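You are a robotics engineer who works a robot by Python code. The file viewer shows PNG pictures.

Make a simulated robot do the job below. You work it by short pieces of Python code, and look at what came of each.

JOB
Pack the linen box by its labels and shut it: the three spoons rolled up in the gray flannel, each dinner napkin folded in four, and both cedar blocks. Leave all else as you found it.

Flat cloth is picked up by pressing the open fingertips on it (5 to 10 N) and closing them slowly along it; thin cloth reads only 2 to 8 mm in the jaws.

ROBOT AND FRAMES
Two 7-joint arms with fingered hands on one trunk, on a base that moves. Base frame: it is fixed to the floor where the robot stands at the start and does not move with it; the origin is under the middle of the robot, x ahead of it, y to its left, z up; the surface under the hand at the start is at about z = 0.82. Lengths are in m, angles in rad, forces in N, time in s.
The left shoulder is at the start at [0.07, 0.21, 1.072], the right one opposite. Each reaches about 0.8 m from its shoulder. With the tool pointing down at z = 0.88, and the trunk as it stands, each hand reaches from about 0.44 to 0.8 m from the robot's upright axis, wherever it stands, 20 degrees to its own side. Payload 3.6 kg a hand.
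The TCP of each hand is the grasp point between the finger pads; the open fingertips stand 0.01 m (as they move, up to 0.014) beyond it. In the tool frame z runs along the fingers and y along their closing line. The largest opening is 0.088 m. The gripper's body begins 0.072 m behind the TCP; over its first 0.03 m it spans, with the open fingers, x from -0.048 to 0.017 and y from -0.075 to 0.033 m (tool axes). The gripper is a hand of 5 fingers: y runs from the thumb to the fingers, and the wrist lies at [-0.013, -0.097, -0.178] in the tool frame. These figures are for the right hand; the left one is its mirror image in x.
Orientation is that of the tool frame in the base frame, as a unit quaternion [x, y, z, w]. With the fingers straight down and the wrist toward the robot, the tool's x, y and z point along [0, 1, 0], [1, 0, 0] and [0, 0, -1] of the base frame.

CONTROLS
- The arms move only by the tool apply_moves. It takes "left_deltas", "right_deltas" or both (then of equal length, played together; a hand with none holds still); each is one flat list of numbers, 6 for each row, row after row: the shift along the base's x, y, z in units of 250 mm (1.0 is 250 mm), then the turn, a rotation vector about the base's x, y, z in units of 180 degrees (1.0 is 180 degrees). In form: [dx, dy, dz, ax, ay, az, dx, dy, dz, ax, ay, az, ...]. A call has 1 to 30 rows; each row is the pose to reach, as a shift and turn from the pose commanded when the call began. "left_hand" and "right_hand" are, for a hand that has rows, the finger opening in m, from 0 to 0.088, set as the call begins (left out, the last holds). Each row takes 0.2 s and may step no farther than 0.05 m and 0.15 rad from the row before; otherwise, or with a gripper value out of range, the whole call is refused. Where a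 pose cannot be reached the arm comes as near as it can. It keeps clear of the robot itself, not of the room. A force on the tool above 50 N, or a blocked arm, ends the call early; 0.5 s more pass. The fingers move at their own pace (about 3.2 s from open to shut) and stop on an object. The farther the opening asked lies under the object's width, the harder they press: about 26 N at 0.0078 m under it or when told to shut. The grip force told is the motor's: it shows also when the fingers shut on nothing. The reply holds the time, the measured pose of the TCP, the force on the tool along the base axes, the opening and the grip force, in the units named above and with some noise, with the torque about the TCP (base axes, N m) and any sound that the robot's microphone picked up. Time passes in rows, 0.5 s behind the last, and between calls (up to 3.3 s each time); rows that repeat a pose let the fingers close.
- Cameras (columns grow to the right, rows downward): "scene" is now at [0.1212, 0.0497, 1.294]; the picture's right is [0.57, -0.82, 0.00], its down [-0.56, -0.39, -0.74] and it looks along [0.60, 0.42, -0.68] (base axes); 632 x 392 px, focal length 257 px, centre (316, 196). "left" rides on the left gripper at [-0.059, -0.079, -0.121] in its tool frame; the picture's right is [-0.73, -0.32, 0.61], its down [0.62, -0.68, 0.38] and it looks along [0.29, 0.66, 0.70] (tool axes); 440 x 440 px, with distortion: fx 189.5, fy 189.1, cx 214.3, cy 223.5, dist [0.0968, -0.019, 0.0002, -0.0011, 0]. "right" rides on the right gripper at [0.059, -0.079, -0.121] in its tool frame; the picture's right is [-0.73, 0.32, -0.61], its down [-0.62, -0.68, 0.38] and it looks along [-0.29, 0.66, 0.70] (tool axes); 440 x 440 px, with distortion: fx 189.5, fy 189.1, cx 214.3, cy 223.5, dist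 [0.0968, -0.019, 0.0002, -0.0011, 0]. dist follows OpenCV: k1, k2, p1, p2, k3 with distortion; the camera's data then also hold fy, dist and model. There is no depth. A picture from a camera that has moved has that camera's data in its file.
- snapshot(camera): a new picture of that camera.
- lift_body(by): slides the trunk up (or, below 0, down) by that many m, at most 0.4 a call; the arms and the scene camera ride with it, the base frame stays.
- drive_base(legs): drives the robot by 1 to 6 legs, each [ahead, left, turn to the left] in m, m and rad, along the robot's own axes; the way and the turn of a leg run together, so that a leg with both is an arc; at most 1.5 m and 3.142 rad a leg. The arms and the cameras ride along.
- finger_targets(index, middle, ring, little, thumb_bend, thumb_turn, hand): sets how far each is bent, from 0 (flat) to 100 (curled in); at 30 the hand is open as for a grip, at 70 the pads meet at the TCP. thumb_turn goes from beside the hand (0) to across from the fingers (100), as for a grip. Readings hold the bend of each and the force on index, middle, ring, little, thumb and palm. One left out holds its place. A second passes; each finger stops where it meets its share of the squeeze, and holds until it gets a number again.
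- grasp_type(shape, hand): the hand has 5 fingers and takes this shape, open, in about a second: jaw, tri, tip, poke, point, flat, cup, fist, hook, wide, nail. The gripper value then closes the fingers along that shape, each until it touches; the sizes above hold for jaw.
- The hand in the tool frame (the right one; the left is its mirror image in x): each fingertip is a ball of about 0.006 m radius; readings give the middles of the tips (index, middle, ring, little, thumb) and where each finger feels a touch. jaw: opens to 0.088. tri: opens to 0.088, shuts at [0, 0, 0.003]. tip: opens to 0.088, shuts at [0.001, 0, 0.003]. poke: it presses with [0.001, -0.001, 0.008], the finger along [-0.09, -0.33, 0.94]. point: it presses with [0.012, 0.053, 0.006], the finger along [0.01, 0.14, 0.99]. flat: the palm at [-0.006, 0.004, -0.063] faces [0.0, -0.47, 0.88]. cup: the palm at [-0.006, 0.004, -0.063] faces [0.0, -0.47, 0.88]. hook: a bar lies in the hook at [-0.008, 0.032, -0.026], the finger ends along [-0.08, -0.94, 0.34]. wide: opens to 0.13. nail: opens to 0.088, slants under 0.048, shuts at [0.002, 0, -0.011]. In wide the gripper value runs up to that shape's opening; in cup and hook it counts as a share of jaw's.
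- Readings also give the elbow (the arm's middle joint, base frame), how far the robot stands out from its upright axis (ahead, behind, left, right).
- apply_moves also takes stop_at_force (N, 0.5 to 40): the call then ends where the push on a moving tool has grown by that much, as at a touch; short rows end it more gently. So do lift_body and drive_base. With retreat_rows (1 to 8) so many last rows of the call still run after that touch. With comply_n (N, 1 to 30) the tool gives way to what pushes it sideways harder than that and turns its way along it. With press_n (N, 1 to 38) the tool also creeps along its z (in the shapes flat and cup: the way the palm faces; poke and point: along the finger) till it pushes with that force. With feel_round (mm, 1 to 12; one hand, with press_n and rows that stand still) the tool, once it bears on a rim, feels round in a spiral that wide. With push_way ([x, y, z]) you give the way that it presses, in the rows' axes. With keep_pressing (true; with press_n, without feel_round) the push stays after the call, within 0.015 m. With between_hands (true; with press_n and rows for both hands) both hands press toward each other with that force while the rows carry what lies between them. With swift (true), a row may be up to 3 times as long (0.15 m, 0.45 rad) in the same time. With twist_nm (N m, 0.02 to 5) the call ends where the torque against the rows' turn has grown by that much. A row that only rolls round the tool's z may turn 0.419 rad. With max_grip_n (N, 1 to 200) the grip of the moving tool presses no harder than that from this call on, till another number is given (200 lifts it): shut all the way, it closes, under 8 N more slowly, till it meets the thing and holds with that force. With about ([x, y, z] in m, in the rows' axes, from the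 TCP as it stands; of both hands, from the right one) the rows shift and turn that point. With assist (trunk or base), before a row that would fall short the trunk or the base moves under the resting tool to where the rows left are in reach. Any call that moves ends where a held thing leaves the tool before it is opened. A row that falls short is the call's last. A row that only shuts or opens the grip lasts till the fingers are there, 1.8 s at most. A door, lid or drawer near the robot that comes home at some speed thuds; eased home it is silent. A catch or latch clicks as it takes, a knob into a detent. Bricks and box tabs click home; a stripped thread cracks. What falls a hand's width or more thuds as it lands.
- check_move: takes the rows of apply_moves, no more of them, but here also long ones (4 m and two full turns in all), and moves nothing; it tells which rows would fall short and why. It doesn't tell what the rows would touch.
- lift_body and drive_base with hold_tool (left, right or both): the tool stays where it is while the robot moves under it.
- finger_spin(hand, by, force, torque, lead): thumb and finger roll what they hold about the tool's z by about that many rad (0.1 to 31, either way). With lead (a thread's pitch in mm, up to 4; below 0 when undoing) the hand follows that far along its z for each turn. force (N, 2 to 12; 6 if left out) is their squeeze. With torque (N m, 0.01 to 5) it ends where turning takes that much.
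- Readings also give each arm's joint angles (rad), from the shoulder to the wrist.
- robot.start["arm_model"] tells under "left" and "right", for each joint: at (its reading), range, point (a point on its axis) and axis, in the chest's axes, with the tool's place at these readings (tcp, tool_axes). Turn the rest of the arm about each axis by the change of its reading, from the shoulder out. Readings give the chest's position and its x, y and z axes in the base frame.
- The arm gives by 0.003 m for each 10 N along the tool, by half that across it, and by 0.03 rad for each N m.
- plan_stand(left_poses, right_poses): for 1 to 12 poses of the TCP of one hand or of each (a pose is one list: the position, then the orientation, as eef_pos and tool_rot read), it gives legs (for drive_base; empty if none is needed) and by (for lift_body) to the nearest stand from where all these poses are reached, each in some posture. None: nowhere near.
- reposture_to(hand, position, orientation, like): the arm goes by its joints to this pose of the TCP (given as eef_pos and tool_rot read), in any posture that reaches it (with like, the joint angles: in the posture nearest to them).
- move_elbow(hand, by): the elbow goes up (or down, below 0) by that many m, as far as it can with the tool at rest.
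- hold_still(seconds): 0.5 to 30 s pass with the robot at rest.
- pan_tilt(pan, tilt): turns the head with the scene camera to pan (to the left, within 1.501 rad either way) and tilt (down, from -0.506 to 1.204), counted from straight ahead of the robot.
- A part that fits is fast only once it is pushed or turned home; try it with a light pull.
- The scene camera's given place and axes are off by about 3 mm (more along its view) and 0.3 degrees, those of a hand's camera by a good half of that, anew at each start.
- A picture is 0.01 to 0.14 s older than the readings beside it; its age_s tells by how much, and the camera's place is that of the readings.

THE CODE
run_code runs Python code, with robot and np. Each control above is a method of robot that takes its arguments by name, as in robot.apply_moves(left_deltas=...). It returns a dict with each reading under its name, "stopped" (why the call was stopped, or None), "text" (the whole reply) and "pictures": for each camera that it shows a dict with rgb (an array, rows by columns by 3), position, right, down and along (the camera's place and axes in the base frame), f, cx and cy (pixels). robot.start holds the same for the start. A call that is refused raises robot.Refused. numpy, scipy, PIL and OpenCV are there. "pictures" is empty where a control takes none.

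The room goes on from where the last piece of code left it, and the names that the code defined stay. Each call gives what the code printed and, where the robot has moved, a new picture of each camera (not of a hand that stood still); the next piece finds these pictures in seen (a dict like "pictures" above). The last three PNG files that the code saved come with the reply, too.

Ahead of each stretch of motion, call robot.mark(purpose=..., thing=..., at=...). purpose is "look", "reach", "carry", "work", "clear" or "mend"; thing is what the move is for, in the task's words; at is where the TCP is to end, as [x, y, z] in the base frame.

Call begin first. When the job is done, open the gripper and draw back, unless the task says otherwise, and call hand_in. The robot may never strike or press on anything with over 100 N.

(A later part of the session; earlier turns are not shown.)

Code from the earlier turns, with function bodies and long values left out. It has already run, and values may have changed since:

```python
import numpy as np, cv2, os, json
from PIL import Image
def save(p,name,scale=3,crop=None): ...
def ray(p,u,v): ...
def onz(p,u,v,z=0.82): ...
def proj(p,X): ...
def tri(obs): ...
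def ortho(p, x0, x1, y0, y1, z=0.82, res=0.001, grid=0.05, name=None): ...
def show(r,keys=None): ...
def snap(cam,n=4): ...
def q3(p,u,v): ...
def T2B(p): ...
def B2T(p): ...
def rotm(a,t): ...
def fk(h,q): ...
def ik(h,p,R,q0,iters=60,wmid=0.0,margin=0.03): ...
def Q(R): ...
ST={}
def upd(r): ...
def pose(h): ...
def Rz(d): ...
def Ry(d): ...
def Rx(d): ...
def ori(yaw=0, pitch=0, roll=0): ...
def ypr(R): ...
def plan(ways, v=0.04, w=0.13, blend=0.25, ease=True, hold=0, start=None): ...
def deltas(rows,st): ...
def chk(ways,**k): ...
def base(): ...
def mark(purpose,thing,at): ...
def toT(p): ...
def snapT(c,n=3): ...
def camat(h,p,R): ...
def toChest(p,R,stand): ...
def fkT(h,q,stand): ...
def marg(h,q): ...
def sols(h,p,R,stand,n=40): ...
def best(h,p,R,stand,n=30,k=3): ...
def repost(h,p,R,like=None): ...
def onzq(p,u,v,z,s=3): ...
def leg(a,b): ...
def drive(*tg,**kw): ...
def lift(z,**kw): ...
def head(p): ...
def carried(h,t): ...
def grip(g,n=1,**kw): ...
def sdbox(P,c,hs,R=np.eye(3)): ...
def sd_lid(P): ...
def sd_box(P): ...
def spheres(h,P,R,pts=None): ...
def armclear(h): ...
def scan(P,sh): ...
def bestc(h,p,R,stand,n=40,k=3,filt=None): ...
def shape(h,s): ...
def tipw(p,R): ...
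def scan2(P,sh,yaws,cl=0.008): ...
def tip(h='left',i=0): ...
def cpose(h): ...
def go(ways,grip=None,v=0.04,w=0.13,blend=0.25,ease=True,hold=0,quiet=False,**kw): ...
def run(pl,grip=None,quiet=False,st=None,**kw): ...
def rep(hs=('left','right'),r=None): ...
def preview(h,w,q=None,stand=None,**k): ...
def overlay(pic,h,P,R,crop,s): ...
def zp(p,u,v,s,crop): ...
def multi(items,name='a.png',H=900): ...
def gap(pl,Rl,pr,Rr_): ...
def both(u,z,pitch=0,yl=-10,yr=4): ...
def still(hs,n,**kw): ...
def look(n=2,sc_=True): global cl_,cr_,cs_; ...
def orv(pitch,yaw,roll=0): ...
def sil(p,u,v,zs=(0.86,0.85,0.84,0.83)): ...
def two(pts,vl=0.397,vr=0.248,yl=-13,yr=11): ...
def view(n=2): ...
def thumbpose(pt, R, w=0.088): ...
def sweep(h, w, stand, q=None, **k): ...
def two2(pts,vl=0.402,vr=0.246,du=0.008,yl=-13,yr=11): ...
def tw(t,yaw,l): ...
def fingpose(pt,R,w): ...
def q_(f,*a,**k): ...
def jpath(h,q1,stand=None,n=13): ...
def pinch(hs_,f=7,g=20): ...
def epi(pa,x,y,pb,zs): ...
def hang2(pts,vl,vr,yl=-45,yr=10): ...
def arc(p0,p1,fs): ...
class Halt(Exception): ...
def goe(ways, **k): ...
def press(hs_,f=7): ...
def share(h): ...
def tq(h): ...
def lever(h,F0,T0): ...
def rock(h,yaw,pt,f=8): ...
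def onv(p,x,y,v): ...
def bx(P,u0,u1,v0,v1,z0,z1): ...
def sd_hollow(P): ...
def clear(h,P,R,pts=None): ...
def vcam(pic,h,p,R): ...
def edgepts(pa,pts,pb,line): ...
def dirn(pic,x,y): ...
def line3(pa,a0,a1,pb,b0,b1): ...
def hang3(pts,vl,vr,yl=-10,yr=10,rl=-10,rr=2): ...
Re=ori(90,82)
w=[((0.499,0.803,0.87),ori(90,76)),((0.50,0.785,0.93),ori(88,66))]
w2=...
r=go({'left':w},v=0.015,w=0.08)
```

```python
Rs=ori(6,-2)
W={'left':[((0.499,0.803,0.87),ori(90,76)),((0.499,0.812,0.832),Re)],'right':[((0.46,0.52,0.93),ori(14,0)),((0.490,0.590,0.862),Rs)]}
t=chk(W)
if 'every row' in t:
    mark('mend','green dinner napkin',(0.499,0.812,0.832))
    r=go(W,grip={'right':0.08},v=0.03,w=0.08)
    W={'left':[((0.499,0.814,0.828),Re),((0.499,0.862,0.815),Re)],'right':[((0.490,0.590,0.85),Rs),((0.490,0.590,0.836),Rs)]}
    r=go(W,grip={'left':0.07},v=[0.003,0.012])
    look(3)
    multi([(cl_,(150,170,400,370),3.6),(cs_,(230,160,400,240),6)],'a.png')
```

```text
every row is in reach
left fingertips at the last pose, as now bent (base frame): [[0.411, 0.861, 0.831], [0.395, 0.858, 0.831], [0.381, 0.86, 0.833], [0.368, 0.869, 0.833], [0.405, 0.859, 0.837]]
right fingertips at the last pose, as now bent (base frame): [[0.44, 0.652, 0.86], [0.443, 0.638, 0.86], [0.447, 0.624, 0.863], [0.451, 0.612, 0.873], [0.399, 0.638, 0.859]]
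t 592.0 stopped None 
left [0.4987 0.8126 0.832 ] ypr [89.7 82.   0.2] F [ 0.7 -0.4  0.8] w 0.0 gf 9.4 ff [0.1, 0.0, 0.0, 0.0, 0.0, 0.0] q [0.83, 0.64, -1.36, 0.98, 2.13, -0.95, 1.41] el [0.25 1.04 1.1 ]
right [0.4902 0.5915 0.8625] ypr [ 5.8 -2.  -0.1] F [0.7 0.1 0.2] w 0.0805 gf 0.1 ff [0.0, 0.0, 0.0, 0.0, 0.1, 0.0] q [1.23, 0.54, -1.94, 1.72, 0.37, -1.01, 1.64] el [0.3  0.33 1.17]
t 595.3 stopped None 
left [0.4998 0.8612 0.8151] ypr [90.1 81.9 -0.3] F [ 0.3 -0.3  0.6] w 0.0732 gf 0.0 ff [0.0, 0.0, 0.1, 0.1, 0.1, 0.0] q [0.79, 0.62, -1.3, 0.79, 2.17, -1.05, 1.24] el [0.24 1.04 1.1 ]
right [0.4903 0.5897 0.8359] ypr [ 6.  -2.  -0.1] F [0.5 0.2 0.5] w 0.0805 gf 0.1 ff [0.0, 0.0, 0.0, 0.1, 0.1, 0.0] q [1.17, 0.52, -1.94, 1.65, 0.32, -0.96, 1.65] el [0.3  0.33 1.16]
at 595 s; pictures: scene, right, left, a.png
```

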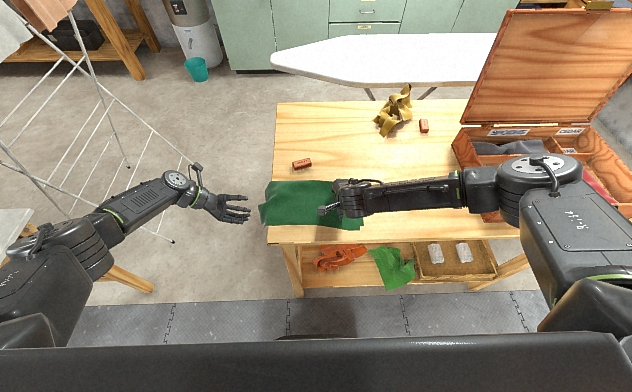

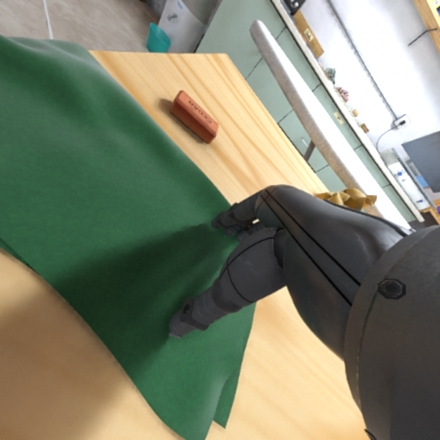

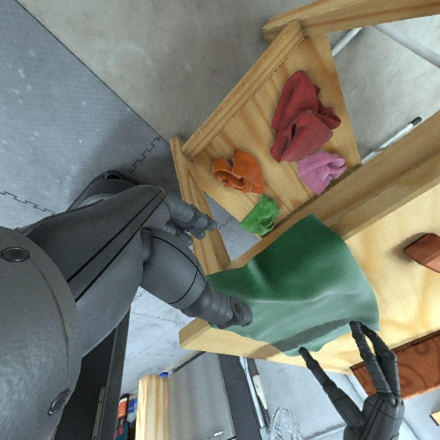

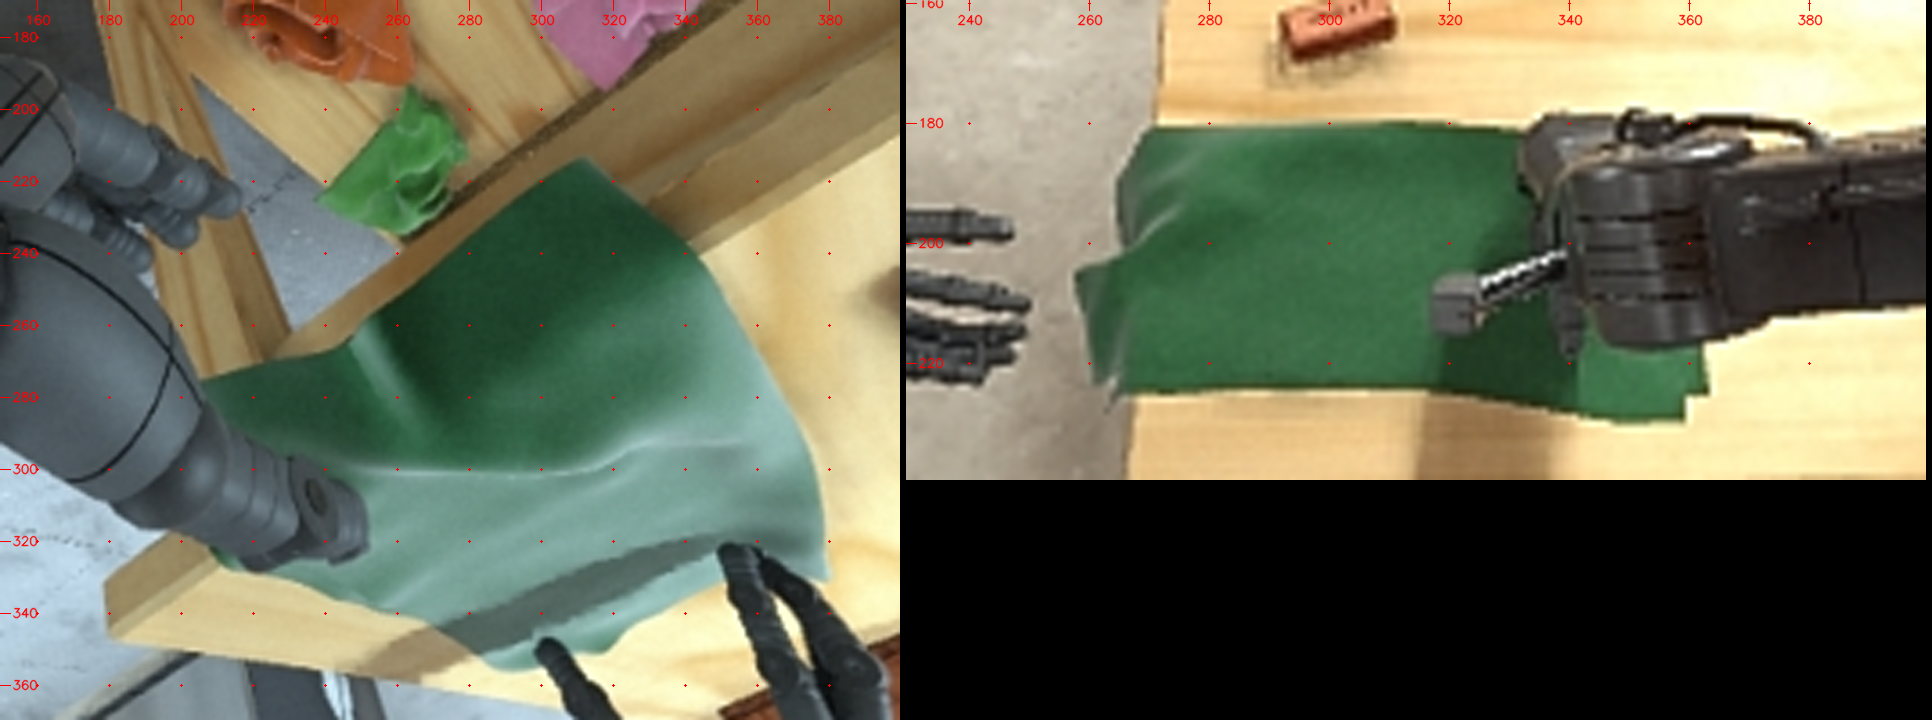

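```python
look(5)
a=ortho(cs_,0.38,0.62,0.50,0.86,z=0.824,res=0.0004,grid=0.02);b=ortho(cr_,0.38,0.62,0.50,0.86,z=0.824,res=0.0004,grid=0.02)
Image.fromarray(np.hstack([a,b])).save('a.png')
```

```text
at 595 s; pictures: a.png
```

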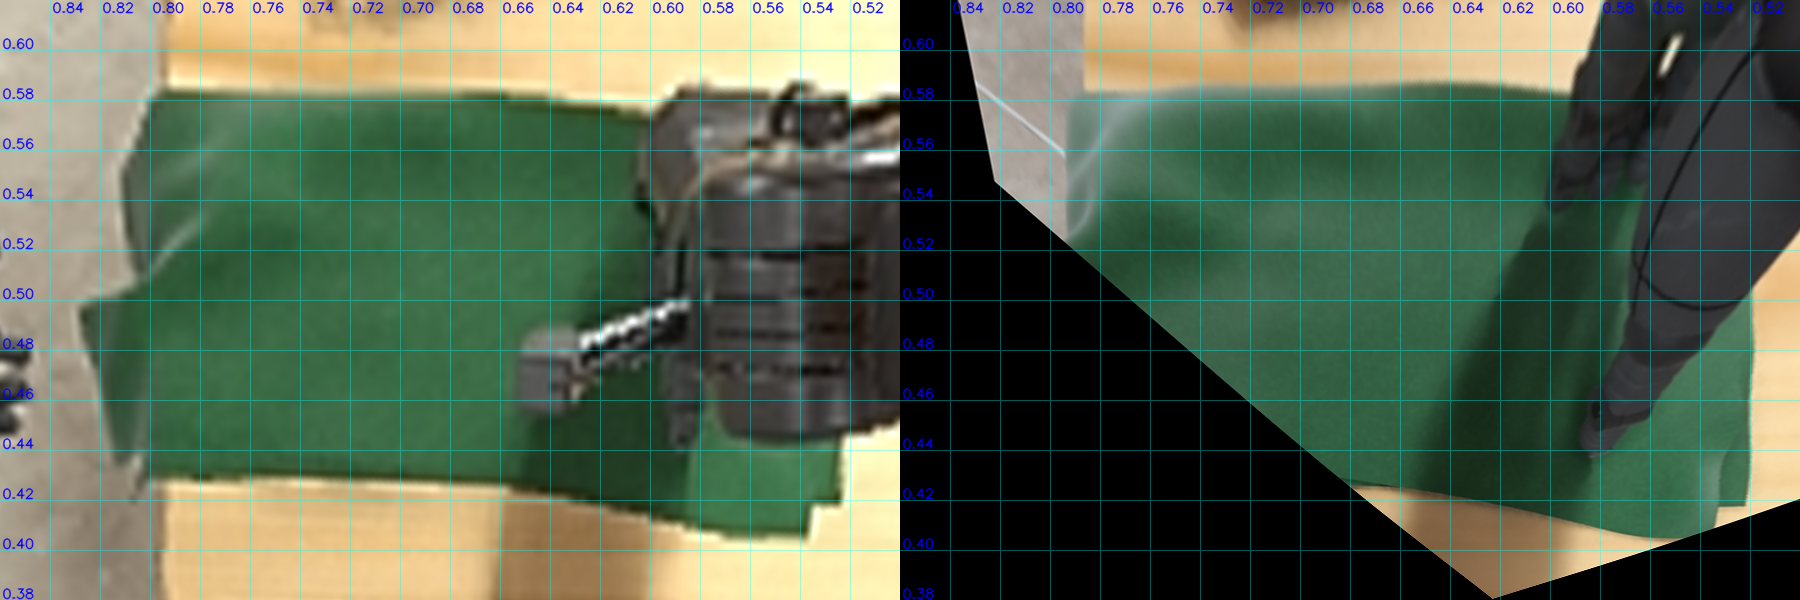

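```python
Rs=ori(8,-8)
P0=thumbpose((0.4105,0.560,0.832),Rs,0.08);print(P0)
mark('mend','green dinner napkin',P0+[0,-0.024,0])
r=goe({'right':[(P0+[0.01,0.01,0.008],Rs),(P0,Rs)]},v=[0.015,0.006])
press('right',2.5)
p=pose('right')[0]
r=go({'right':[(p+[0,-0.012,0],Rs)]},v=0.004,press_n=2.5)
look(3)
a=ortho(cs_,0.38,0.62,0.48,0.86,z=0.824,res=0.0004,grid=0.02);b=ortho(cr_,0.38,0.62,0.48,0.72,z=0.824,res=0.0004,grid=0.02)
Image.fromarray(np.hstack([a,b])).save('a.png');print(tip('right',4),tip('right',1))
```

```text
[0.4555 0.5663 0.8394]
t 596.9 stopped None 
right [0.4552 0.566  0.8389] ypr [ 8.3 -7.8  0.4] F [0.5 0.6 0.9] w 0.0805 gf 0.1 ff [0.0, 0.0, 0.1, 0.0, 0.0, 0.1] q [1.11, 0.65, -1.97, 1.83, 0.05, -1.01, 1.76] el [0.27 0.3  1.15]
t 599.2 stopped None 
right [0.4554 0.567  0.8358] ypr [ 8.3 -7.7  0.3] F [1.1 0.4 2.7] w 0.0805 gf 0.0 ff [0.0, 0.0, 0.0, 0.0, 0.1, 0.0] q [1.1, 0.65, -1.97, 1.82, 0.05, -1.0, 1.76] el [0.27 0.3  1.15]
t 600.7 stopped None 
right [0.4547 0.5563 0.8355] ypr [ 7.7 -7.9  0.3] F [0.4 0.9 2.5] w 0.0777 gf 0.0 ff [0.1, 0.0, 0.1, 0.1, 0.0, 0.0] q [1.1, 0.68, -1.96, 1.83, 0.03, -1.0, 1.77] el [0.27 0.29 1.15]
[0.4096 0.5509 0.8265] [0.5013 0.5521 0.8392]
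at 601 s; pictures: scene, right, a.png
```

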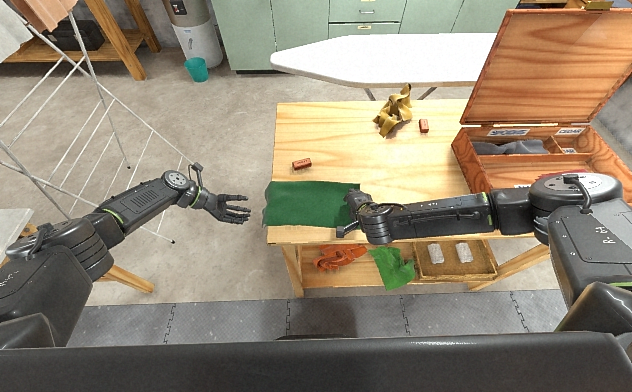

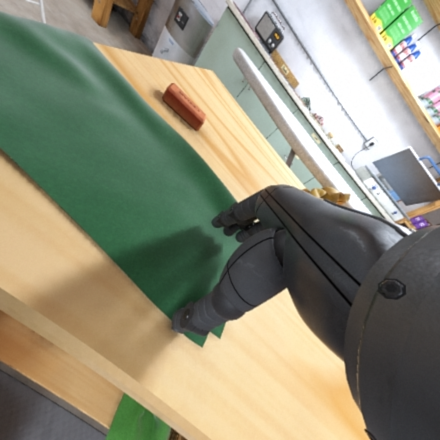

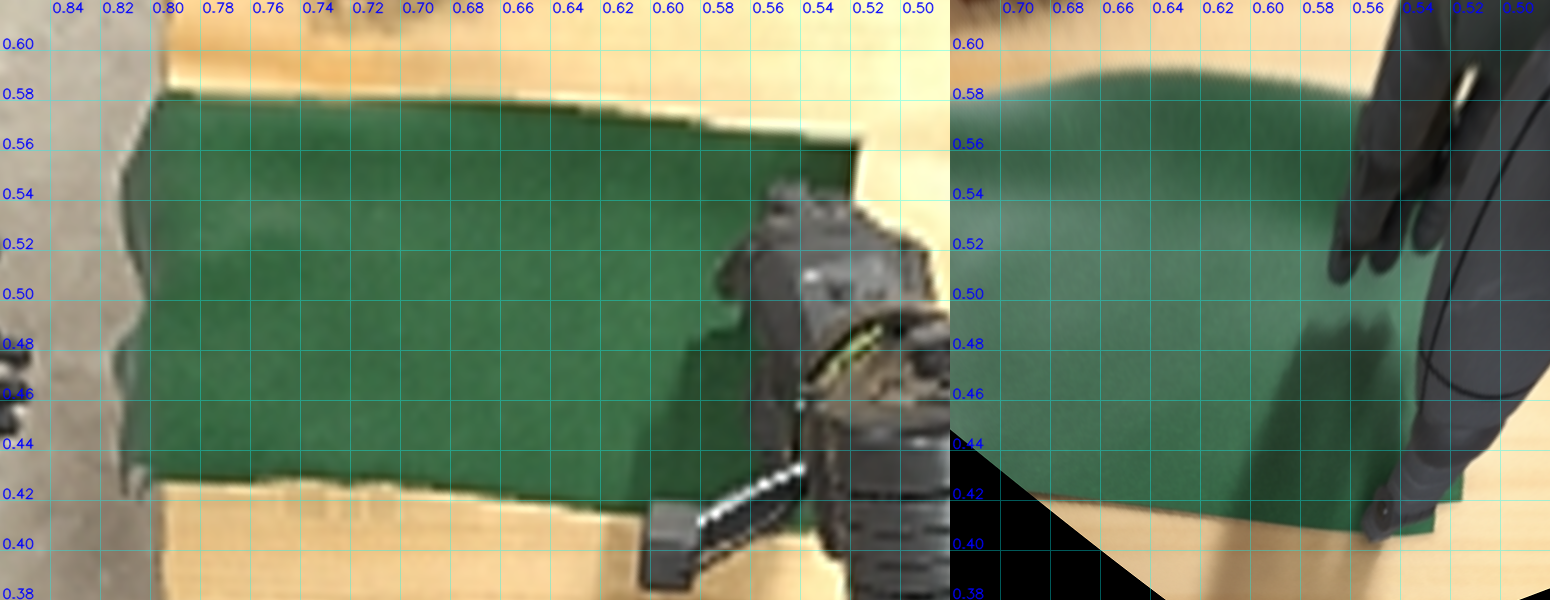

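```python
r=rock('right',8,-1.5,f=3)
p=pose('right')[0]
r=go({'right':[(p+[0,-0.0105,0],ori(3,-1.5))]},v=0.004,press_n=3)
look(4)
a=ortho(cs_,0.38,0.62,0.48,0.86,z=0.824,res=0.0004,grid=0.02)
Image.fromarray(a).save('b.png')
multi([(cl_,(150,170,400,370),3.6),(cs_,(240,170,300,240),10)],'a.png')
```

```text
t 603.9 stopped None 
right [0.4558 0.5456 0.8301] ypr [ 3.2 -1.  -0.2] F [-0.   1.5  2.8] w 0.0748 gf 0.0 ff [0.0, 0.0, 0.1, 0.0, 0.0, 0.0] q [1.13, 0.66, -1.95, 1.79, 0.24, -1.0, 1.7] el [0.27 0.29 1.16]
at 604 s; pictures: scene, right, b.png, a.png
```

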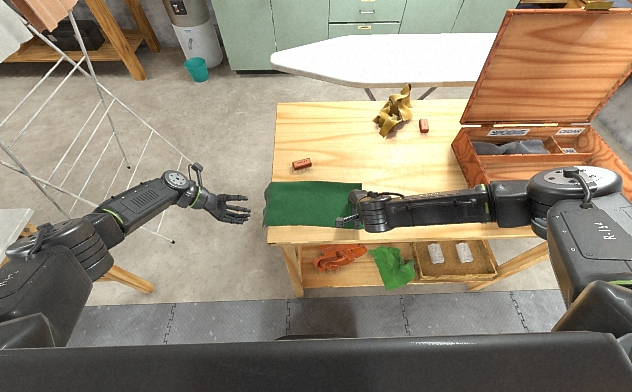

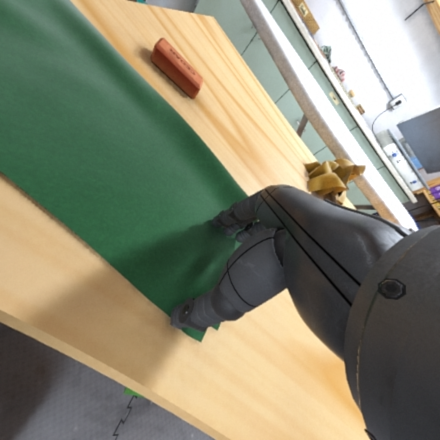

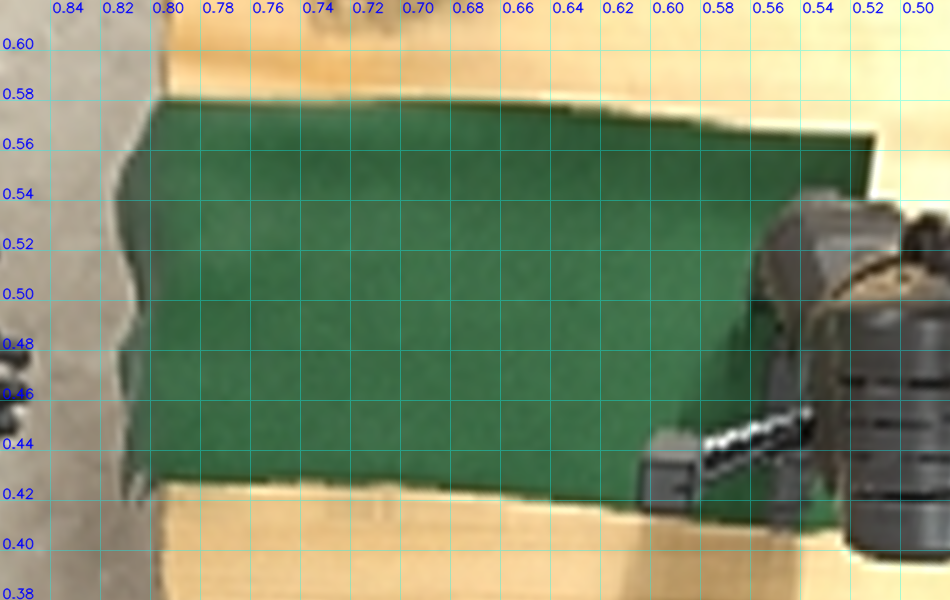

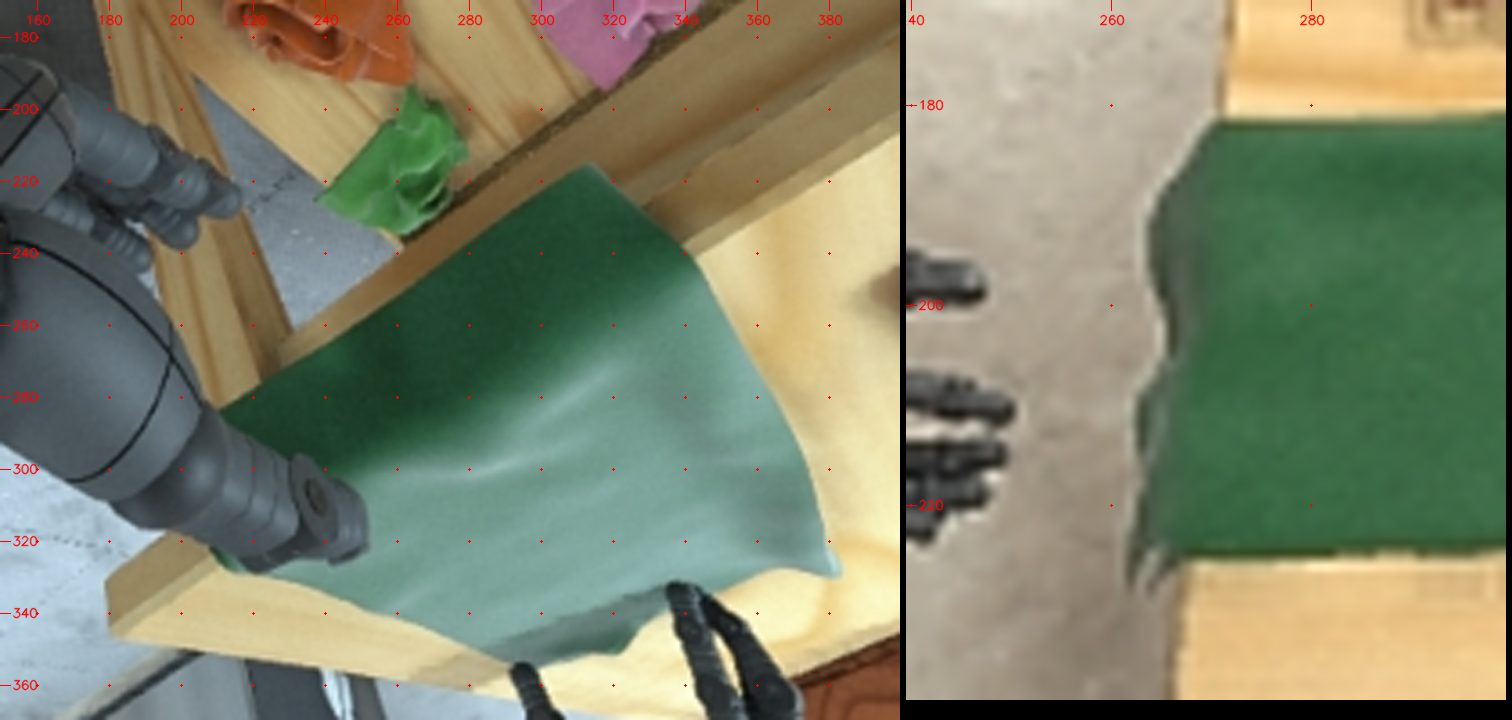

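```python
hem=edgepts(cl_,[(215,281),(235,268),(255,255),(280,238),(300,224),(313,216)],cs_,[(262,226),(262.7,218),(262.7,210),(265.5,205),(265,199),(263.5,193),(265.5,188),(270,182)])
print([onv(cl_,255,255,v).round(3) for v in (0.80,0.805,0.81,0.815)])
print('lower corner',[onz(cs_,263.3,228.5,z).round(3) for z in (0.79,0.80,0.81)],'upper',[onz(cs_,262,227,z).round(3) for z in (0.79,0.80,0.81)])
```

```text
(215, 281) [0.46  0.817 0.795] 0.0
   (235, 268) [0.488 0.818 0.797] 0.0
   (255, 255) [0.512 0.812 0.795] 0.0
   (280, 238) [0.542 0.816 0.799] 0.0
   (300, 224) [0.563 0.817 0.8  ] 0.0
   (313, 216) [0.576 0.814 0.799] 0.0
[array([0.508, 0.8  , 0.786]), array([0.51 , 0.805, 0.79 ]), array([0.511, 0.81 , 0.793]), array([0.513, 0.815, 0.797])]
lower corner [array([0.435, 0.813, 0.79 ]), array([0.43 , 0.811, 0.8  ]), array([0.425, 0.809, 0.81 ])] upper [array([0.44 , 0.817, 0.79 ]), array([0.435, 0.815, 0.8  ]), array([0.43 , 0.813, 0.81 ])]
at 604 s; pictures: none, as the robot has not moved
```

```python
p=pose('right')[0]
r=go({'right':[(p+[0,-0.011,0],ori(0,-1))]},v=0.004,press_n=3.5)
look(4)
a=ortho(cs_,0.38,0.62,0.46,0.86,z=0.824,res=0.0004,grid=0.02)
Image.fromarray(a).save('b.png')
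multi([(cl_,(150,170,400,370),3.6),(cs_,(240,170,300,240),10)],'a.png')
```

```text
t 605.3 stopped None 
right [0.4552 0.5366 0.8299] ypr [-0.2 -1.1  0.2] F [0.3 1.6 4.7] w 0.0752 gf 0.0 ff [0.0, 0.1, 0.0, 0.0, 0.1, 0.0] q [1.12, 0.68, -1.93, 1.8, 0.24, -1.03, 1.73] el [0.27 0.29 1.16]
at 605 s; pictures: scene, right, b.png, a.png
```

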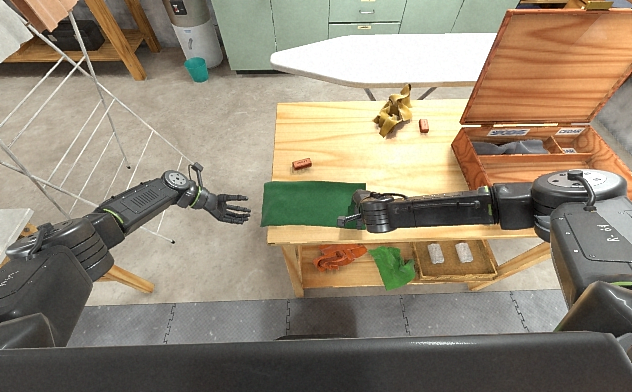

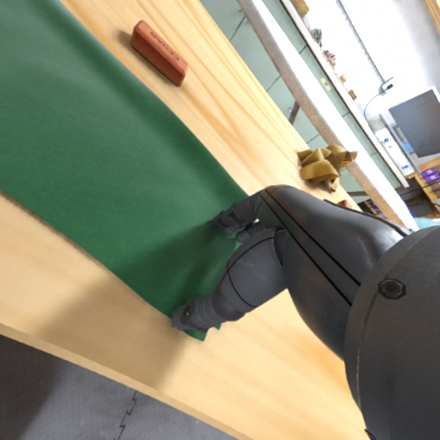

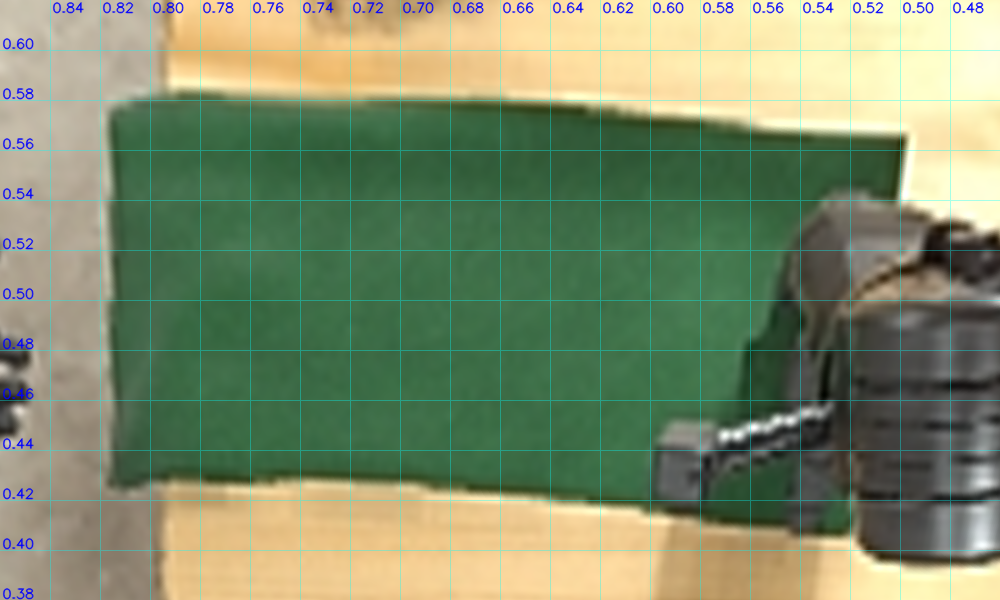

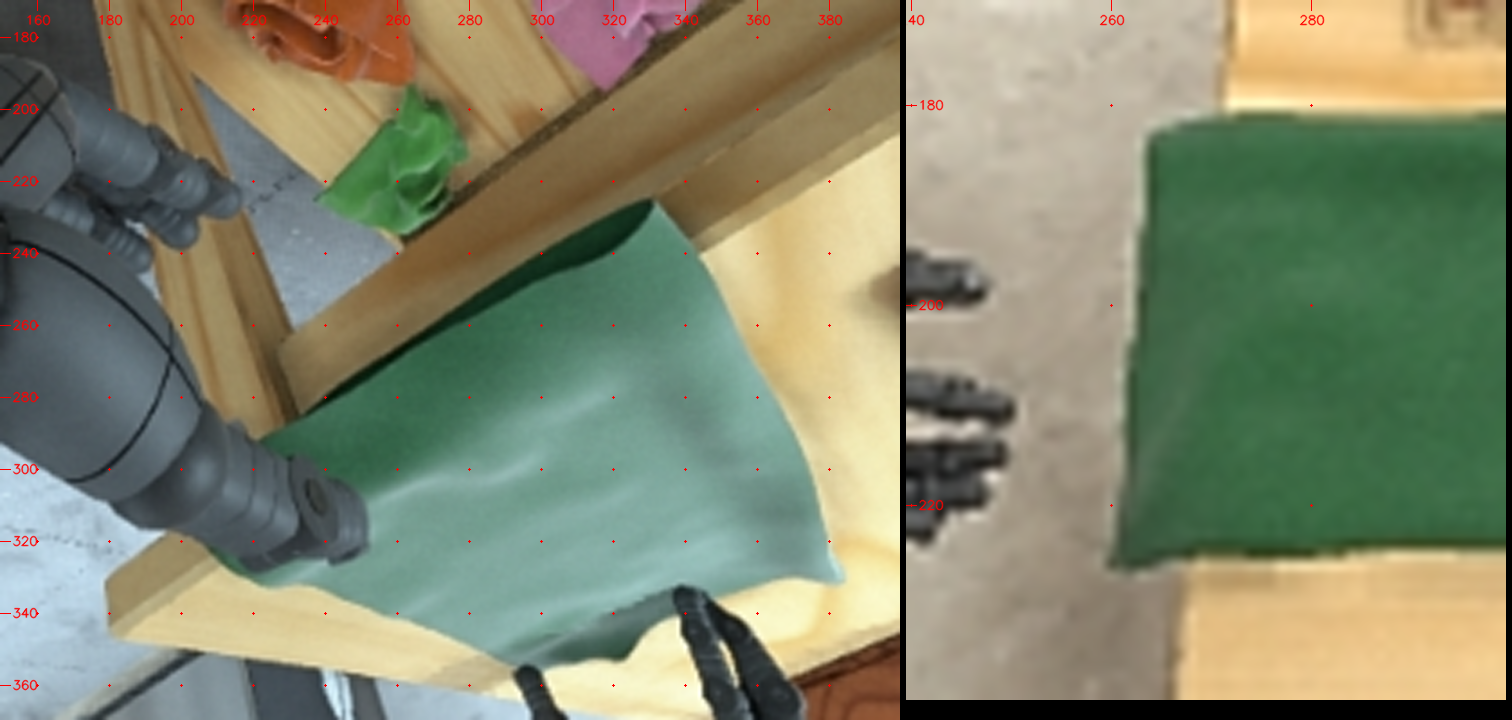

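```python
hem=edgepts(cl_,[(240,279),(260,267),(280,255),(300,246)],cs_,[(260,226),(261.3,215),(262.3,200),(263.7,184)])
mark('reach','green dinner napkin',(0.50,0.8045,0.821))
r=goe({'left':[((0.500,0.803,0.820),Re)]},grip={'left':0.05},v=0.012)
look(2)
multi([(cl_,(150,170,350,370),4),(cs_,(230,170,300,240),11)],'b.png')
print([tip('left',i).round(4) for i in range(5)])
```

```text
(240, 279) [0.489 0.818 0.812] 0.0
   (260, 267) [0.512 0.819 0.813] 0.1
   (280, 255) [0.534 0.818 0.815] 0.0
   (300, 246) [0.551 0.818 0.818] 0.0
t 607.1 stopped None 
left [0.5005 0.803  0.82  ] ypr [90.3 81.9  0.3] F [0.6 0.1 0.3] w 0.05 gf 0.0 ff [0.1, 0.0, 0.0, 0.0, 0.0, 0.0] q [0.83, 0.59, -1.38, 0.92, 2.15, -0.94, 1.39] el [0.25 1.03 1.1 ]
[array([0.5048, 0.8041, 0.7891]), array([0.4918, 0.8051, 0.7887]), array([0.4776, 0.8081, 0.7893]), array([0.4656, 0.8165, 0.7921]), array([0.5   , 0.7956, 0.8516])]
at 607 s; pictures: scene, left, b.png
```

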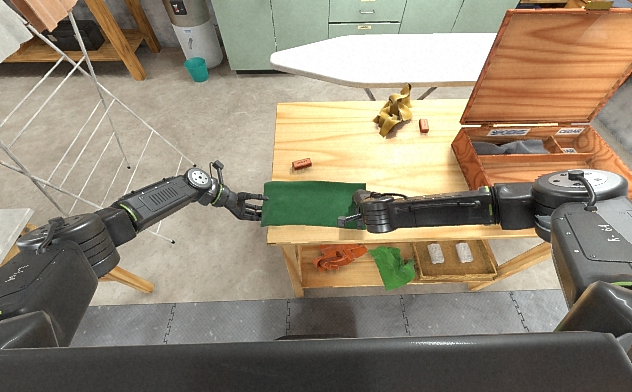

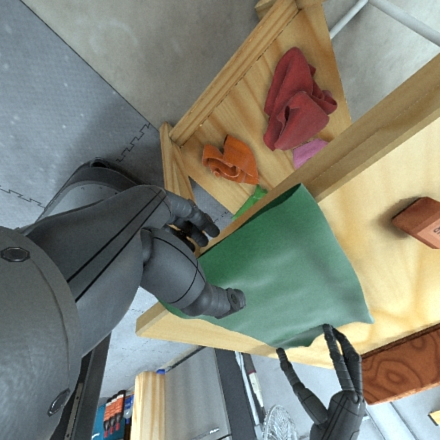

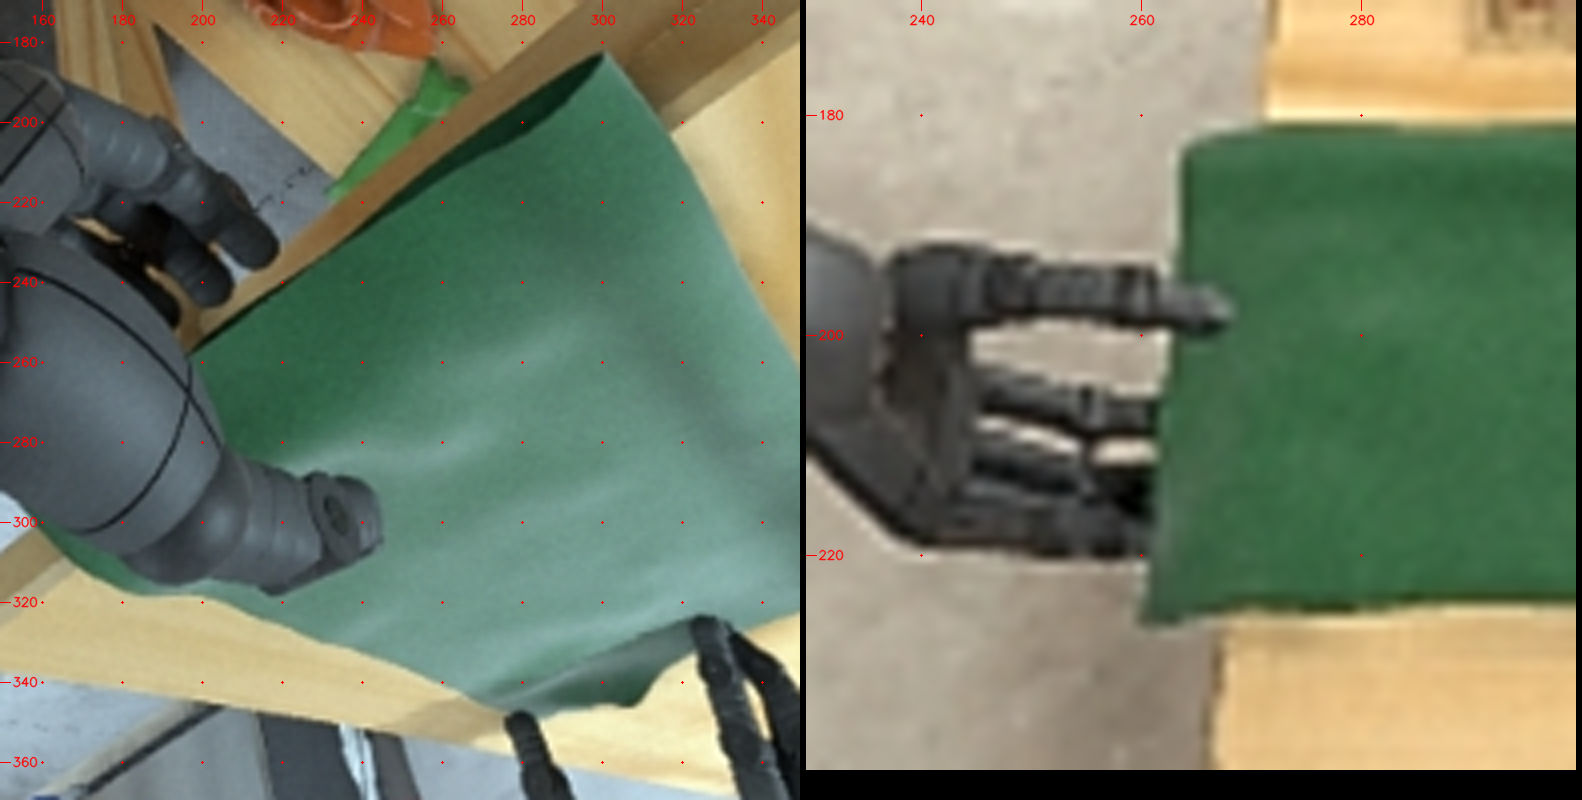

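```python
mark('work','green dinner napkin',(0.50,0.803,0.823))
rows=[(np.array([0.50,0.803,z]),Re) for z in (0.8205,0.821,0.8215,0.822,0.8225,0.823,0.823,0.823,0.823,0.823)]
r=run({'left':rows},grip={'left':0},max_grip_n=9)
if ST['left_finger_force']<5: r=grip({'left':0},n=1,max_grip_n=9)
look(2)
multi([(cl_,(150,170,350,370),4),(cs_,(230,170,300,240),11)],'b.png')
pr_=pose('right')[0]
W={'left':[((0.50,0.803,0.835),ori(90,81)),((0.50,0.798,0.885),ori(90,74))],'right':[(pr_+[0,0,0.025],ori(0,-1)),((0.43,0.48,0.93),ori(12,0))]}
mark('carry','green dinner napkin',(0.536,0.81,1.215))
r=go(W,v=[0.012,0.025],w=0.08)
look(3)
multi([(cl_,(100,130,400,400),3),(cs_,(230,140,380,240),7)],'a.png')
```

```text
t 609.7 stopped None 
left [0.4998 0.8023 0.8227] ypr [89.7 82.5 -0.2] F [ 0.9 -0.1 -0.4] w 0.0 gf 9.0 ff [0.1, 0.1, 0.0, 0.0, 0.1, 0.0] q [0.82, 0.6, -1.37, 0.93, 2.16, -0.94, 1.38] el [0.25 1.03 1.1 ]
t 612.6 stopped None 
left [0.4998 0.7985 0.8847] ypr [90.  73.7 -0. ] F [ 0.5 -0.6  0.1] w 0.0 gf 9.4 ff [0.0, 0.0, 0.0, 0.0, 0.0, 0.1] q [1.03, 0.76, -1.54, 1.31, 1.95, -0.86, 1.8] el [0.26 1.07 1.15]
right [0.43   0.4809 0.93  ] ypr [11.9 -0.4  0. ] F [0.5 0.5 0.1] w 0.079 gf 0.0 ff [0.0, 0.0, 0.0, 0.0, 0.1, 0.0] q [1.36, 1.03, -1.97, 2.14, 0.43, -0.91, 1.39] el [0.22 0.21 1.23]
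at 613 s; pictures: scene, right, left, b.png, a.png
```

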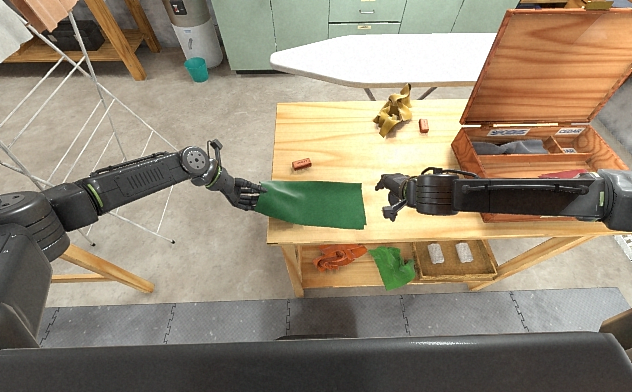

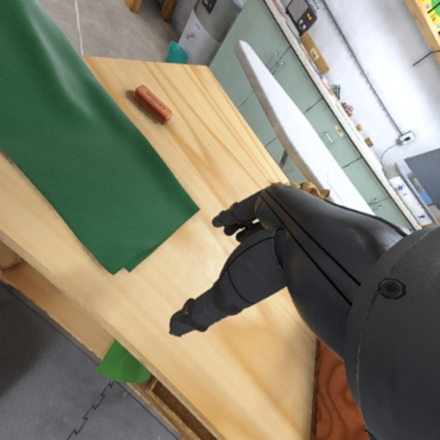

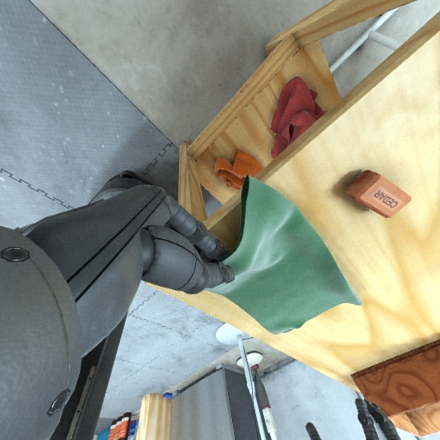

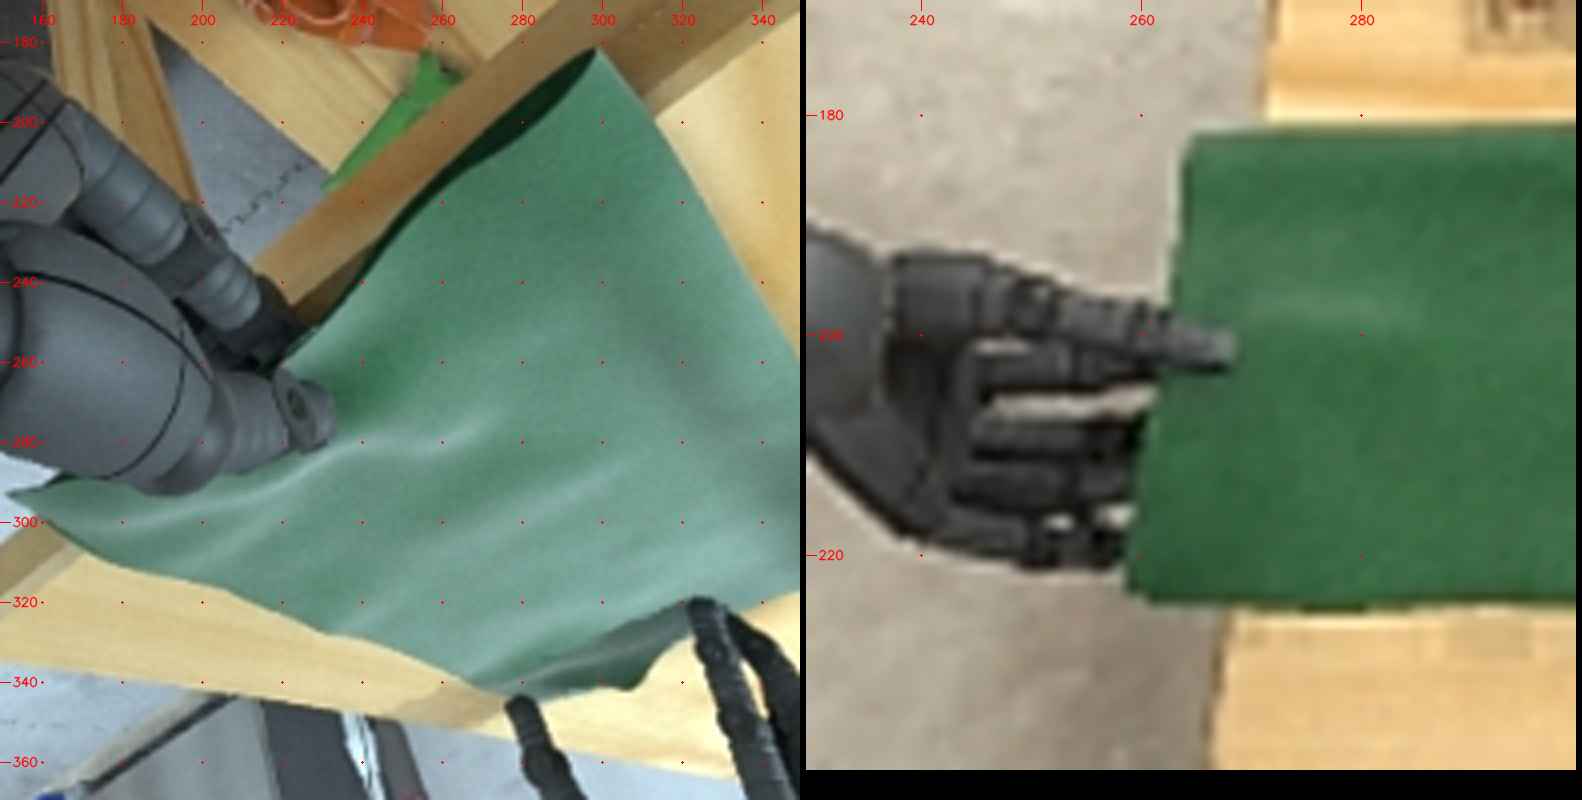

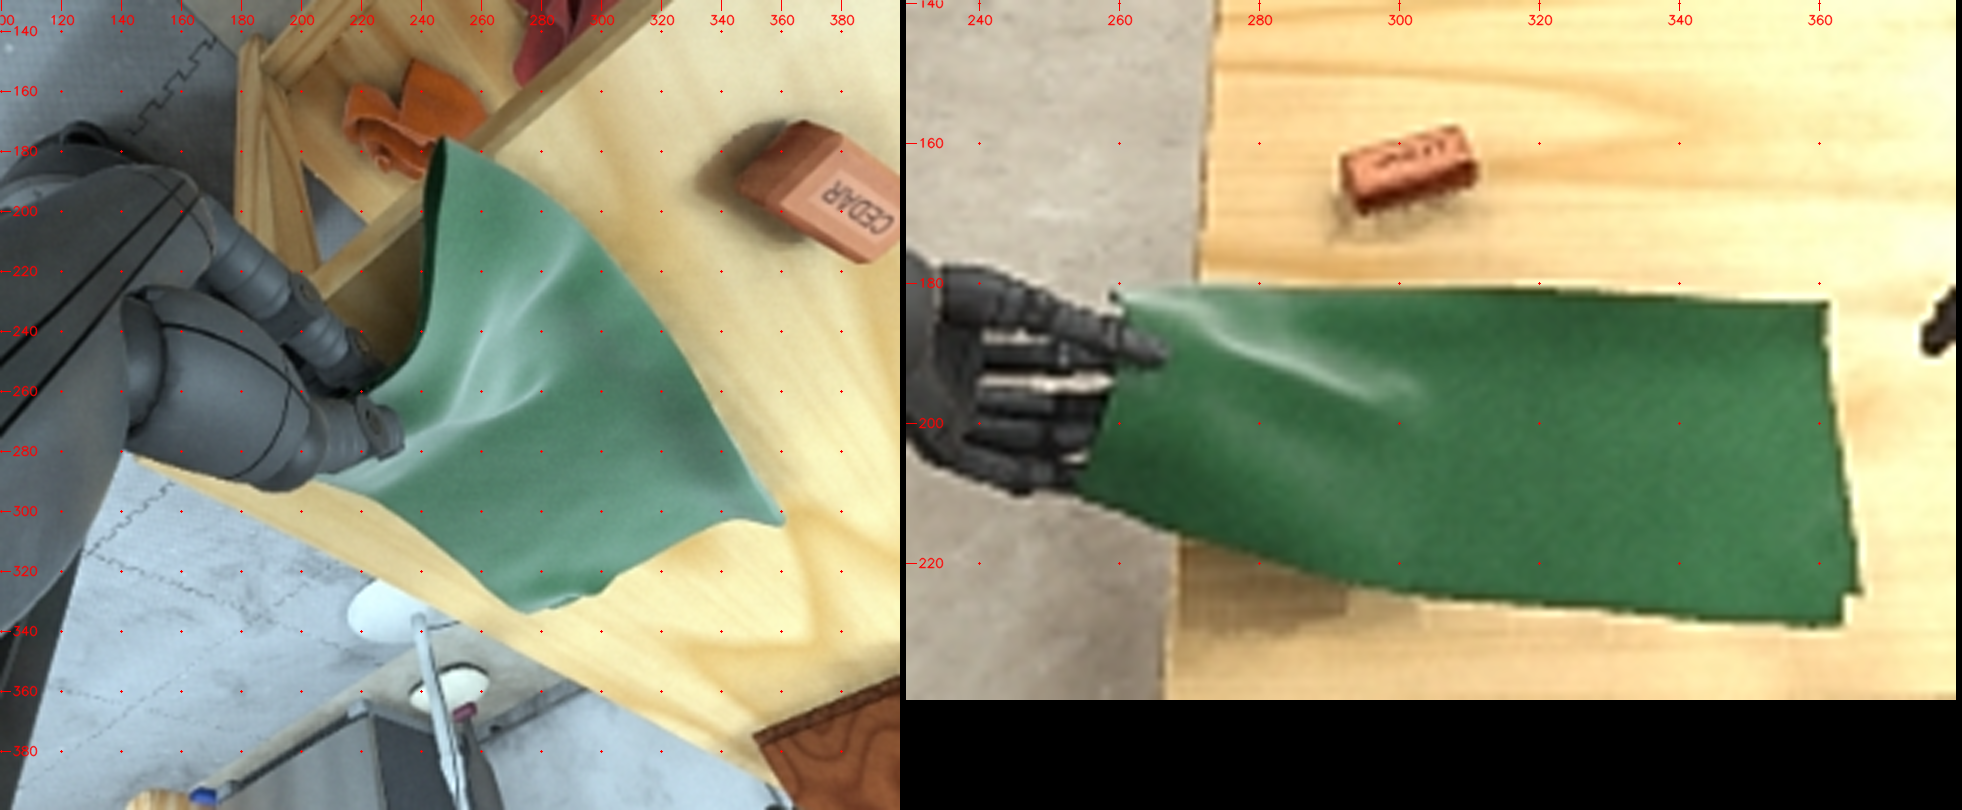

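```python
wl=[((0.502,0.775,0.96),ori(86,62)),((0.507,0.755,1.05),ori(78,48)),((0.515,0.765,1.14),ori(55,35)),((0.53,0.79,1.20),ori(20,28)),((0.536,0.81,1.215),ori(-5,25))]
wr=[((0.42,0.44,0.96),ori(16,0)),((0.41,0.40,0.985),ori(20,0)),((0.40,0.37,1.0),ori(24,0)),((0.40,0.36,1.0),ori(24,0)),((0.40,0.36,1.0),ori(24,0))]
W={'left':wl,'right':wr}
t=chk(W)
if 'every row' in t:
    r=go(W,grip={'right':0.03},v=0.025,w=0.09)
    look(2)
    multi([(cl_,(150,150,400,400),3.6),(cs_,(200,60,340,240),5)],'a.png')
```

```text
every row is in reach
left fingertips at the last pose, as now bent (base frame): [[0.441, 0.861, 1.212], [0.441, 0.875, 1.211], [0.439, 0.889, 1.216], [0.464, 0.902, 1.215], [0.429, 0.865, 1.216]]
right fingertips at the last pose, as now bent (base frame): [[0.393, 0.43, 0.996], [0.402, 0.417, 0.997], [0.409, 0.407, 1.0], [0.415, 0.395, 1.015], [0.316, 0.379, 0.998]]
t 619.3 stopped None 
left [0.5363 0.81   1.2152] ypr [-4.9 25.  -0.3] F [-0.5 -0.1  1. ] w 0.0 gf 8.9 ff [0.1, 0.0, 0.0, 0.0, 0.0, 0.0] q [2.18, 0.48, -2.11, 1.39, 2.0, -1.3, 0.67] el [0.29 1.   1.43]
right [0.3999 0.3597 1.0006] ypr [24.2  0.2  0.1] F [0.7 0.3 0. ] w 0.0297 gf 0.1 ff [0.0, 0.1, 0.0, 0.1, 0.0, 0.1] q [1.69, 1.53, -2.06, 2.19, 1.09, -0.66, 0.42] el [0.08 0.16 1.27]
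at 619 s; pictures: scene, right, left, a.png
```

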